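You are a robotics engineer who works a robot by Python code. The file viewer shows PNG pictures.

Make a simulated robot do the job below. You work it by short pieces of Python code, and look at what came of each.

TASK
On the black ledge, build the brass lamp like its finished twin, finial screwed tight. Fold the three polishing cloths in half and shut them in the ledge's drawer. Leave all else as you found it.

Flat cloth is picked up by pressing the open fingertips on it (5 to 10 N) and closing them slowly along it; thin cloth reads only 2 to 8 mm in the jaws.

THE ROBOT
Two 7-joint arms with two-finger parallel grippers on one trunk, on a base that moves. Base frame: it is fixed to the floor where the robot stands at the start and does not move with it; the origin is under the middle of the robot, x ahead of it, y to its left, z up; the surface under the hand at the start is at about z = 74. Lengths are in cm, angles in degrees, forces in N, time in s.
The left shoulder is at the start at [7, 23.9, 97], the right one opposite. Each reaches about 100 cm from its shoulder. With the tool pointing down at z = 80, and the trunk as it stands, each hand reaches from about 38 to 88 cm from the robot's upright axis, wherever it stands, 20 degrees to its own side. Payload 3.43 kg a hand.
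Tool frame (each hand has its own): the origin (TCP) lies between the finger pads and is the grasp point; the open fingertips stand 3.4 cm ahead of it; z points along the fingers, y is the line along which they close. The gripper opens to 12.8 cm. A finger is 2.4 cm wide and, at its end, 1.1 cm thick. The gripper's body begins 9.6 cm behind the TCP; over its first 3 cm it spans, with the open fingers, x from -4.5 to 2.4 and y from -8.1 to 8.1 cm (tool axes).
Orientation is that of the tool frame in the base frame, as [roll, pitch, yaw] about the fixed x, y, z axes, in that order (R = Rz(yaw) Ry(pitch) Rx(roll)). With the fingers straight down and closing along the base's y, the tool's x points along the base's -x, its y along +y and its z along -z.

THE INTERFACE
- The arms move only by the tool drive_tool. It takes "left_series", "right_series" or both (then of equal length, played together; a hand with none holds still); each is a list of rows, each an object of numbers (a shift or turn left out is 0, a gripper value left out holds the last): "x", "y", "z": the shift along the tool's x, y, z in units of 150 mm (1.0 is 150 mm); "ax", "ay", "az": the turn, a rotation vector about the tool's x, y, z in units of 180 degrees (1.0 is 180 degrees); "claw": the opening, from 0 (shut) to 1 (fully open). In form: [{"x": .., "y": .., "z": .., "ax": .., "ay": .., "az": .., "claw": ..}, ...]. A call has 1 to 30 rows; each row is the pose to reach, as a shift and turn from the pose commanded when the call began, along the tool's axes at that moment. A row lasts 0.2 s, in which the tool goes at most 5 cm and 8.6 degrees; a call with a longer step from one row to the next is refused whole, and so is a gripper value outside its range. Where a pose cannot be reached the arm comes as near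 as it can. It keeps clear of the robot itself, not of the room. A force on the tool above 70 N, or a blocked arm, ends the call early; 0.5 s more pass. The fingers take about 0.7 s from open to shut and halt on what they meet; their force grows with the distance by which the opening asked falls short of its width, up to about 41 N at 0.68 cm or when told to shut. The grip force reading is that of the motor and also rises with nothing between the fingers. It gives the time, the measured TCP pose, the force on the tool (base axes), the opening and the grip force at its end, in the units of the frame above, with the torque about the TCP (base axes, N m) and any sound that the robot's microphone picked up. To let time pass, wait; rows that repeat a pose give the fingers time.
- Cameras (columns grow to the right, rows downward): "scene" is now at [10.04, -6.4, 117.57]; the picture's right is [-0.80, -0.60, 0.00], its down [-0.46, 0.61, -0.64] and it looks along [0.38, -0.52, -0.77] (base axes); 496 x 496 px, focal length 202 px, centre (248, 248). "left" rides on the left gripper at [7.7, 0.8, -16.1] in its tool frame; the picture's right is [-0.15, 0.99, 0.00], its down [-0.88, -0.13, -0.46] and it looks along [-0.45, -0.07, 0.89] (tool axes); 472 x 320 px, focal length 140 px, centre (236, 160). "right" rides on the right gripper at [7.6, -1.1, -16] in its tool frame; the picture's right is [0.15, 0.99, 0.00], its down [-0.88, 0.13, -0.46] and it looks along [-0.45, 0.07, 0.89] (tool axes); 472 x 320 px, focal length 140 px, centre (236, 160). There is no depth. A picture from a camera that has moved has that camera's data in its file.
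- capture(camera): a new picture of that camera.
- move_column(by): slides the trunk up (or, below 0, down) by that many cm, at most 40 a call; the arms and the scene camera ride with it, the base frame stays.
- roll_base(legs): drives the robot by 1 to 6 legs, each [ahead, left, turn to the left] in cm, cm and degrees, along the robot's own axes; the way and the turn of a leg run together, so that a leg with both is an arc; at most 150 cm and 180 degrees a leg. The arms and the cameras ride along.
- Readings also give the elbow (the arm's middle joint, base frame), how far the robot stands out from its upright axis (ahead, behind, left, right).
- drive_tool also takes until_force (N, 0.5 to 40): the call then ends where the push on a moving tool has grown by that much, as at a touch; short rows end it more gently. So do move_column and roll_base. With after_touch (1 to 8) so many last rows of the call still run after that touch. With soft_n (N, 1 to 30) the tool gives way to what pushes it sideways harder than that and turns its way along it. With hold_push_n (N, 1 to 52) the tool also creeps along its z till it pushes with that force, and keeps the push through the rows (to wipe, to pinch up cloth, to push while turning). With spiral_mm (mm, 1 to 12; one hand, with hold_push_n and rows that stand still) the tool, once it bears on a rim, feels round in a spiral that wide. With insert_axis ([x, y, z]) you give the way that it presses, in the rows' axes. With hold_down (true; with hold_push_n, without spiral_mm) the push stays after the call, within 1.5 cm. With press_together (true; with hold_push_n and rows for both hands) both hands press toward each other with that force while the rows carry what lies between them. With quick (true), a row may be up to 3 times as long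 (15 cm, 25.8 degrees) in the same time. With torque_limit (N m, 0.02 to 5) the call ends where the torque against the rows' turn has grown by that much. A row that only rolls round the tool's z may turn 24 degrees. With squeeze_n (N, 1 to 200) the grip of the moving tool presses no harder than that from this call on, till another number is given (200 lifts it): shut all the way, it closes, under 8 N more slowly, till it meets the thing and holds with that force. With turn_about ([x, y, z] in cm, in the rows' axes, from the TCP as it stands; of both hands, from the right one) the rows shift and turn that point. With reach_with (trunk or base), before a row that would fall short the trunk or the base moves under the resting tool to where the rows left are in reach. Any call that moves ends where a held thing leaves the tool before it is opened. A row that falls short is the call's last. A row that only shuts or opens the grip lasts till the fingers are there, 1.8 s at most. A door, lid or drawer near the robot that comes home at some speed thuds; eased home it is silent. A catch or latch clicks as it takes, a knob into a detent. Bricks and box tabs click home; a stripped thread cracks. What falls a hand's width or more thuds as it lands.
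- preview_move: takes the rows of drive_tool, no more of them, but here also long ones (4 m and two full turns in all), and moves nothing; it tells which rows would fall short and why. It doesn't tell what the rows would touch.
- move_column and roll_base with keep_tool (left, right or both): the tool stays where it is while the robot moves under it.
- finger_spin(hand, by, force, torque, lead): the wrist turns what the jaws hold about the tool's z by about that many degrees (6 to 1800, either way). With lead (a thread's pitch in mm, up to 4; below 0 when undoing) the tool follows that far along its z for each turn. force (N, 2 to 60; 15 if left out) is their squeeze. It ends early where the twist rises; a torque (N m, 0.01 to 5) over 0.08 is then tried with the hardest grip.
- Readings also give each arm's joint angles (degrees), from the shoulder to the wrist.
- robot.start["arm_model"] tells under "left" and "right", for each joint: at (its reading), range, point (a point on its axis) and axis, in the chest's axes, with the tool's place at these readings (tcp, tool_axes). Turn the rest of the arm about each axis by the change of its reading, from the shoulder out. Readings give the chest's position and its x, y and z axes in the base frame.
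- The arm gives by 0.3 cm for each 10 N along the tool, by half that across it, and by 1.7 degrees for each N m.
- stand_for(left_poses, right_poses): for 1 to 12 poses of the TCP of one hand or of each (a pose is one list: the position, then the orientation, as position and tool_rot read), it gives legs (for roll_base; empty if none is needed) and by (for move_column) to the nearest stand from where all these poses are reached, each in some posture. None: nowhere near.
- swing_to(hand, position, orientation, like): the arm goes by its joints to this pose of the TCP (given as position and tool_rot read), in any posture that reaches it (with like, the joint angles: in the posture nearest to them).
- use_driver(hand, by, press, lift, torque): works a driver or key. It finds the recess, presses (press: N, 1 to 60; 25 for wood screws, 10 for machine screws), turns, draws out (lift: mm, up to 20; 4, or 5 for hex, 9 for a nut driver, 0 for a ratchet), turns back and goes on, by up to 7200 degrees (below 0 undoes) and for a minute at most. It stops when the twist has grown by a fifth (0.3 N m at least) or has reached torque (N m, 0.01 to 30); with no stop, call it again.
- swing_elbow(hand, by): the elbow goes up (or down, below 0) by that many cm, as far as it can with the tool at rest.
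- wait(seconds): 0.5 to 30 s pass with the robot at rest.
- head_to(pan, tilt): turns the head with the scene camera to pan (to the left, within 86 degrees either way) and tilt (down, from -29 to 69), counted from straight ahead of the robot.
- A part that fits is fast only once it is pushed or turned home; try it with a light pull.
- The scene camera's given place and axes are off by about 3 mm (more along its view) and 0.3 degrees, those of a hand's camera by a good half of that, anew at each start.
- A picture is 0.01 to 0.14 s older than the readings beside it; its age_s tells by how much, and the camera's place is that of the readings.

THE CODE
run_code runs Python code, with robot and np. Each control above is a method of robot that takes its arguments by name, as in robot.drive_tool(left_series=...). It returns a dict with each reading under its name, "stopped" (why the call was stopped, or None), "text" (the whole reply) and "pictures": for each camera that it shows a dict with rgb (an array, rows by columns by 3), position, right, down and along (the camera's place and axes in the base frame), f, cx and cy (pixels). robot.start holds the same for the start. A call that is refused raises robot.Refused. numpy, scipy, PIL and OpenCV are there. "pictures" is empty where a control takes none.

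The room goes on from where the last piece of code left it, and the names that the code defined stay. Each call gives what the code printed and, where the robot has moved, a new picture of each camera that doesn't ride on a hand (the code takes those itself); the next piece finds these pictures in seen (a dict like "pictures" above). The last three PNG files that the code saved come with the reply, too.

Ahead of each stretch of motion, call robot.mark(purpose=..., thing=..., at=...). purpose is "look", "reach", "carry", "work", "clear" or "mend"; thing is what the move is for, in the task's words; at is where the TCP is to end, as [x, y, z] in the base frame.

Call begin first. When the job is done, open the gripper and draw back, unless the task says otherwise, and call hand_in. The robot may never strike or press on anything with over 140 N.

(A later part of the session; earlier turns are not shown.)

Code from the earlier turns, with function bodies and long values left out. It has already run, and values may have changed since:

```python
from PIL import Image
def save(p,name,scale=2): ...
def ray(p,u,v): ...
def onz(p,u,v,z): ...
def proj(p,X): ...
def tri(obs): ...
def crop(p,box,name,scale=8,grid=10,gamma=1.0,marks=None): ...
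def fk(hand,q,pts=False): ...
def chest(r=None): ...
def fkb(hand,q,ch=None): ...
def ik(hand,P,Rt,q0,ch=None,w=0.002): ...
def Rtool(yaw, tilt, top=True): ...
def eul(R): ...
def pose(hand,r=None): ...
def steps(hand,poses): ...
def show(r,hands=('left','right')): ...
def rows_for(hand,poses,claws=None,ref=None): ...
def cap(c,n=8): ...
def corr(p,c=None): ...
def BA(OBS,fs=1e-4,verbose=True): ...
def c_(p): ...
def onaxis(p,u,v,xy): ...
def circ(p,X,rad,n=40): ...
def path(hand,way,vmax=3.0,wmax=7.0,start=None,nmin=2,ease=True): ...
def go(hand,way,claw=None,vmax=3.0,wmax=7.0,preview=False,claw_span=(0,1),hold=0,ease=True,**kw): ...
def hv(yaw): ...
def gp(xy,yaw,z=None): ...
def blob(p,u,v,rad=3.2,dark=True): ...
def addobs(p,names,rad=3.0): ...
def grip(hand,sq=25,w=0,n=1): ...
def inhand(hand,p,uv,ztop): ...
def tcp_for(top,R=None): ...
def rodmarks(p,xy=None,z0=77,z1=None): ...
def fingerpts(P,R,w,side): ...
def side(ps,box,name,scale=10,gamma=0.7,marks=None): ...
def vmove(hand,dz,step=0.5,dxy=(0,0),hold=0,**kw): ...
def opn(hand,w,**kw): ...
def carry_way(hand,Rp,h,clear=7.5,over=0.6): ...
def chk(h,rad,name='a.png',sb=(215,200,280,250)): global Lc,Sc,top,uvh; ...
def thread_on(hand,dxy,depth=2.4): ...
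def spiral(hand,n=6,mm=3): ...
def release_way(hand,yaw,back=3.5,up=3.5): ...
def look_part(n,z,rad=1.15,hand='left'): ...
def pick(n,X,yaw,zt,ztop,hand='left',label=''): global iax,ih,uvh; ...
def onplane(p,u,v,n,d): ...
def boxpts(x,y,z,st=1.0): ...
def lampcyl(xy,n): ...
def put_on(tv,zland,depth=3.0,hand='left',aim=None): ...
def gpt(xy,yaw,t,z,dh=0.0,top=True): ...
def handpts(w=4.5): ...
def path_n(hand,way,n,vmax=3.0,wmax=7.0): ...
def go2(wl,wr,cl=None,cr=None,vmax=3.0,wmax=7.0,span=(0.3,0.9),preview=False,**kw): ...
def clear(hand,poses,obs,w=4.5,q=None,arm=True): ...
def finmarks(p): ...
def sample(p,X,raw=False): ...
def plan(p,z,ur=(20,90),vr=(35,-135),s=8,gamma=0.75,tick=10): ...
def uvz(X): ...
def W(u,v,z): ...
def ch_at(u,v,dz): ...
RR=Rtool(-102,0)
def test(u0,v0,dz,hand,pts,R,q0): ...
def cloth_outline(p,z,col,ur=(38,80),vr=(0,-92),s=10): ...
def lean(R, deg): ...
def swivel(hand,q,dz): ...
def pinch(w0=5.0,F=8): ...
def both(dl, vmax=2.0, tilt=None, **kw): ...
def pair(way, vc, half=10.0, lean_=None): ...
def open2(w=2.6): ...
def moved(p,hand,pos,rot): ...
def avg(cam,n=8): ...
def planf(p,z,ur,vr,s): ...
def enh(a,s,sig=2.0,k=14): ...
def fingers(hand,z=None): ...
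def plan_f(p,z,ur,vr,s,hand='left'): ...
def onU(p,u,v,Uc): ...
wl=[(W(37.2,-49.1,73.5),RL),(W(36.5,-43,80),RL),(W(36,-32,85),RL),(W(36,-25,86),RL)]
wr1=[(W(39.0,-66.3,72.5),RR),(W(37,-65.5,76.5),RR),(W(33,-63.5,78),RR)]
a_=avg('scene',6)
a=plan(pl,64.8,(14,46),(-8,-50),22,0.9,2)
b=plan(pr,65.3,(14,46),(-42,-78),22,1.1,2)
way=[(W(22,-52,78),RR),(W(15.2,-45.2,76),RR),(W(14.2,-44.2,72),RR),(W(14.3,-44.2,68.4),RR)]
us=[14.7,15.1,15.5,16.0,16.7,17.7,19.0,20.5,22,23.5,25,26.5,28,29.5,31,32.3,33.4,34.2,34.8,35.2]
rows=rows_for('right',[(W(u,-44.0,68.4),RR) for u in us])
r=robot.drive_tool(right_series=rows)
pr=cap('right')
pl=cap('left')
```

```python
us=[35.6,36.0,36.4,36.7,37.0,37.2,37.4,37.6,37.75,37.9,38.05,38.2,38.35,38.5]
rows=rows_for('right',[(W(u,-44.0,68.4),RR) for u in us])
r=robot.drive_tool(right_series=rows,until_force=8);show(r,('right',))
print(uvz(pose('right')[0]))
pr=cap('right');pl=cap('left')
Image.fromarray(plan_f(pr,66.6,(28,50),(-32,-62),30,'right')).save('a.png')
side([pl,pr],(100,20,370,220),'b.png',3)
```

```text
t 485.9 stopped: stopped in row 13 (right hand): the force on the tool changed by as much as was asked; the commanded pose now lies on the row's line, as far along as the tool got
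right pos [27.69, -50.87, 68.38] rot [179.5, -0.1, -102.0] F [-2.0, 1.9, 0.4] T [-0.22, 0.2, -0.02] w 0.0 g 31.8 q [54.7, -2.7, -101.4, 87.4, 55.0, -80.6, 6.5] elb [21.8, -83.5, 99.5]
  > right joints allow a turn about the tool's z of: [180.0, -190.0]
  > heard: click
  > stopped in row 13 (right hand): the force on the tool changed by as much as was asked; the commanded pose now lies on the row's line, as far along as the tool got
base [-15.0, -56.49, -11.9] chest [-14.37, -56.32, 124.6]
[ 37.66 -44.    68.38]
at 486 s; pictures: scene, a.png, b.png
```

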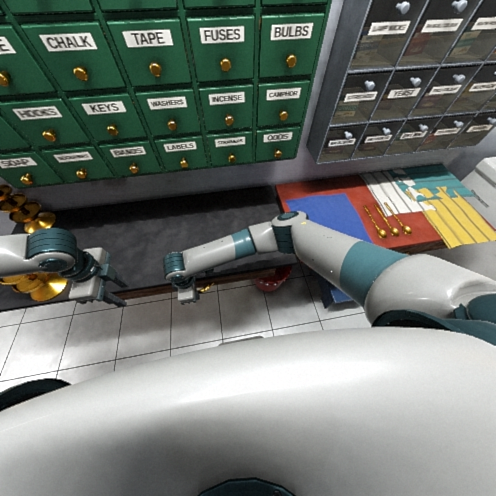

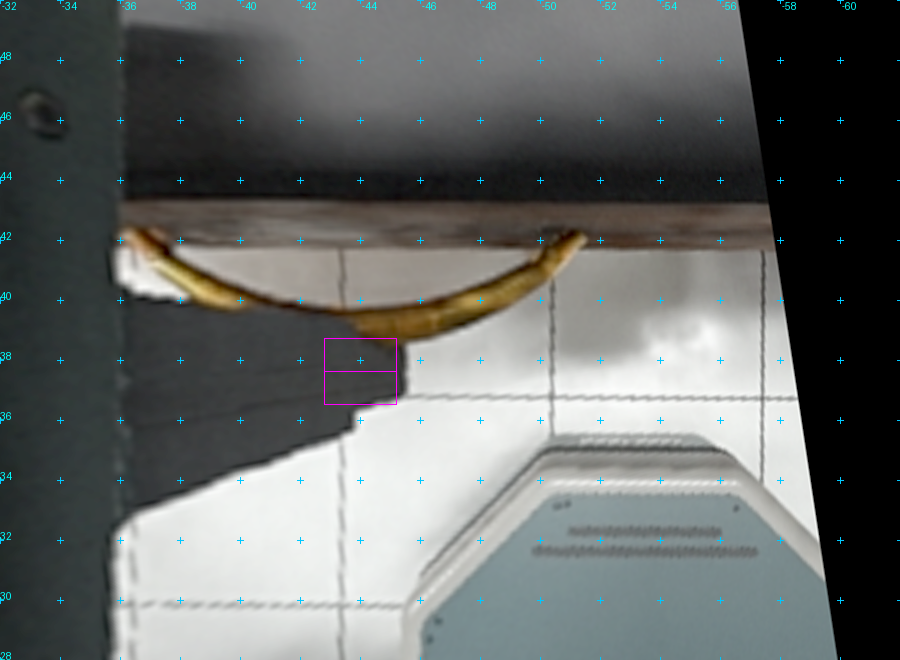

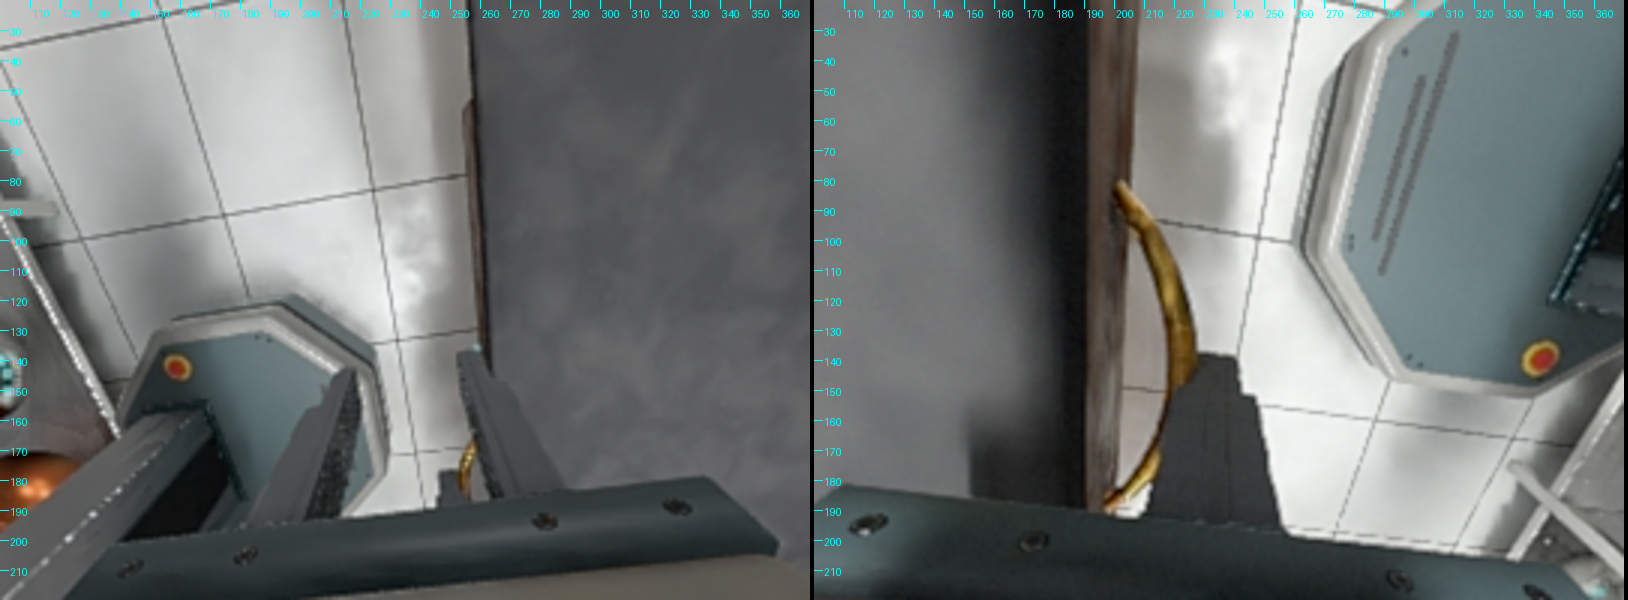

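```python
robot.mark(purpose='clear',thing='the ledge\'s drawer',at=[float(x) for x in W(30,-62,82)])
way=[(W(34.5,-44.5,69.2),RR),(W(31.5,-50,75),RR),(W(30,-62,82),RR)]
go('right',way,claw=8,vmax=2.4,claw_span=(0.35,0.95),preview=True)
r=go('right',way,claw=8,vmax=2.4,claw_span=(0.35,0.95))
a_=avg('scene',6);a_['rgb']=a_['rgb'].astype(np.uint8);crop(a_,(0,150,320,340),'s.png',5,gamma=0.8)
pl=cap('left');pr=cap('right')
side([pl,pr],(0,0,472,320),'b.png',2)
c=np.array([48.83,-3.68]);t=np.array([82.4,2.5])
mk=[proj(a_,np.r_[c,z]) for z in (73.9,103)]+[proj(a_,np.r_[t,z]) for z in (73.9,103)]
print(mk)
```

```text
13 [2.65 0.27] every row is in reach
t 489.0 stopped: None
right pos [16.35, -66.81, 81.92] rot [-179.4, 0.2, -102.1] F [0.5, 1.5, 0.1] T [-0.26, 0.11, -0.02] w 8.03 g 0.0 q [61.7, 20.2, -99.4, 133.2, 56.9, -94.8, 23.8] elb [19.9, -100.4, 104.6]
  > right joints allow a turn about the tool's z of: [160.0, -230.0]
base [-15.0, -56.49, -11.9] chest [-14.4, -56.41, 124.62]
[array([ 51.24, 286.6 ]), array([-47.8 , 243.01]), array([ 42.95, 224.43]), array([-35.96, 167.12])]
at 489 s; pictures: scene, s.png, b.png
```

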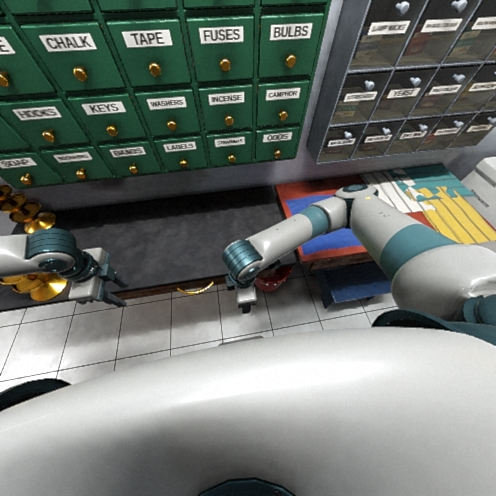

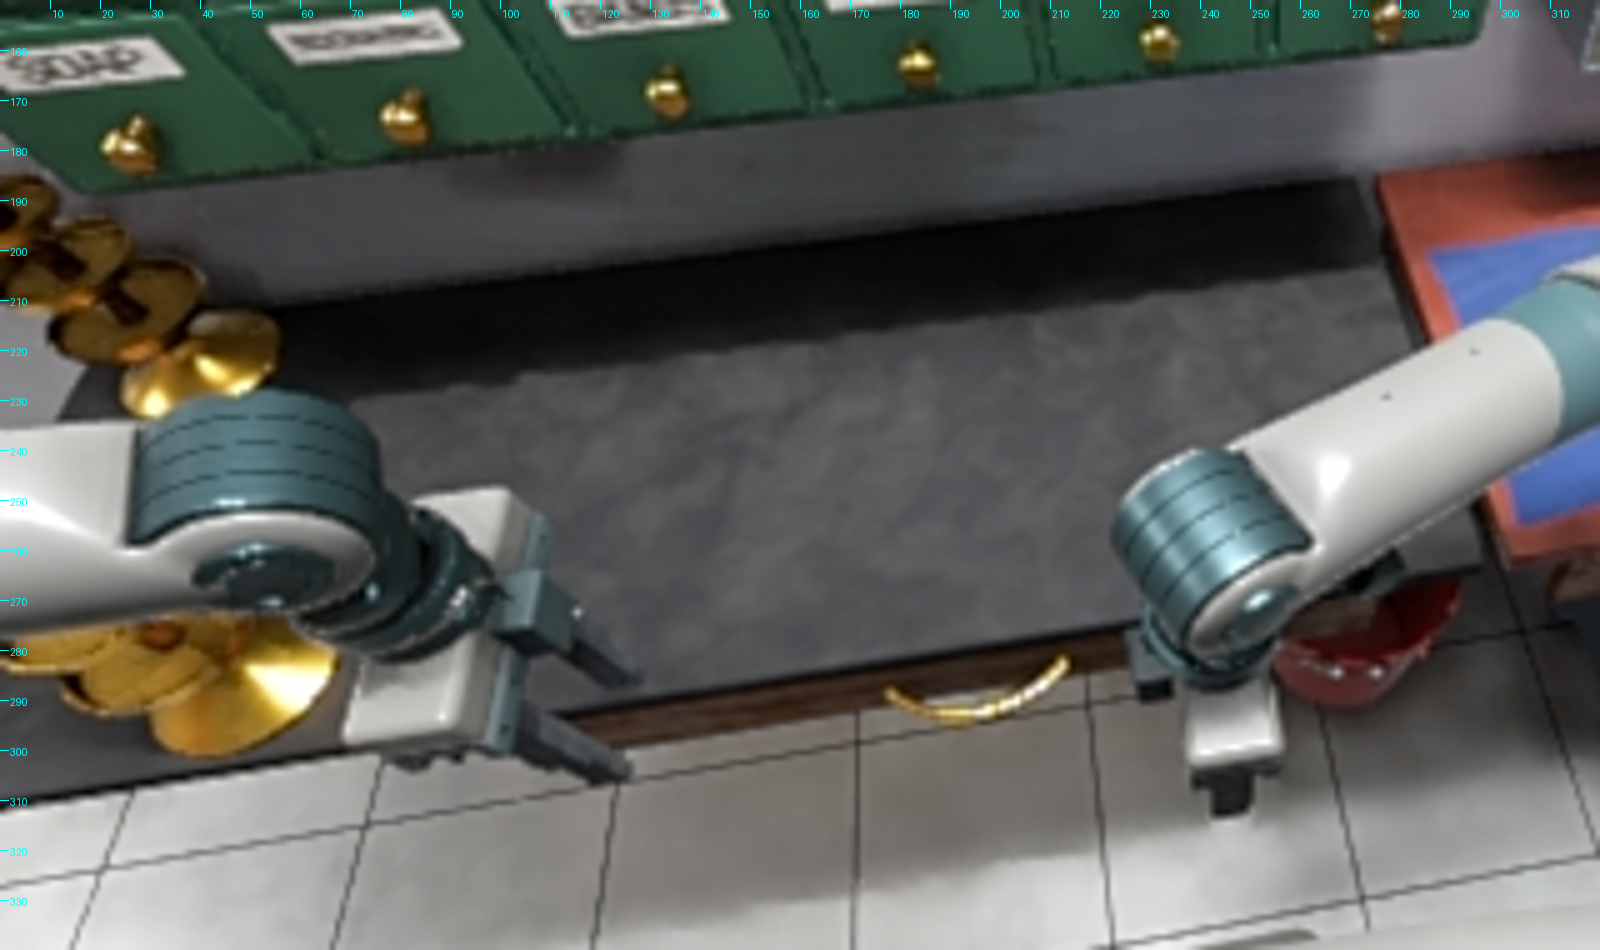

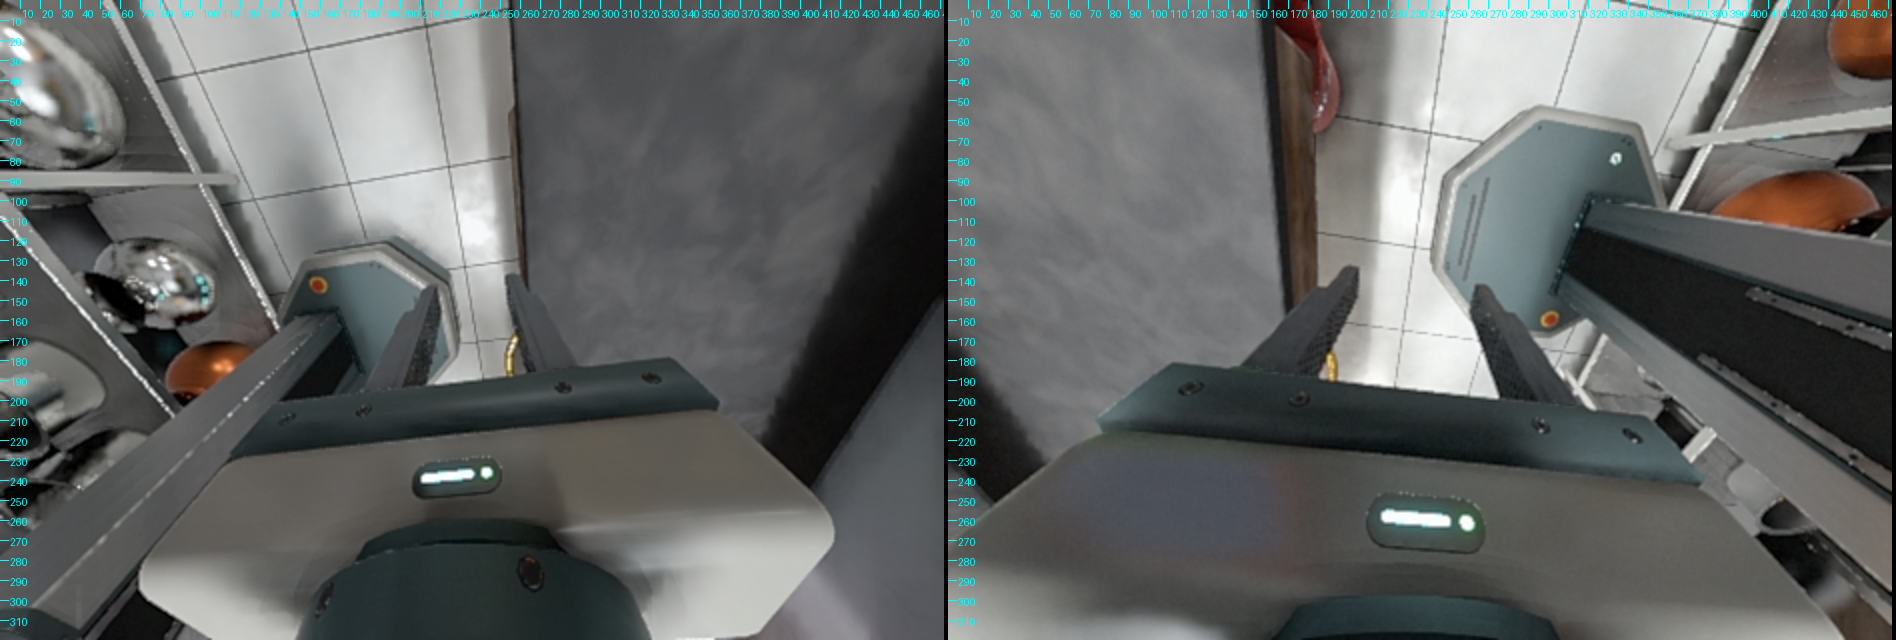

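Request:
hand_in()

```text
Handed in.
```

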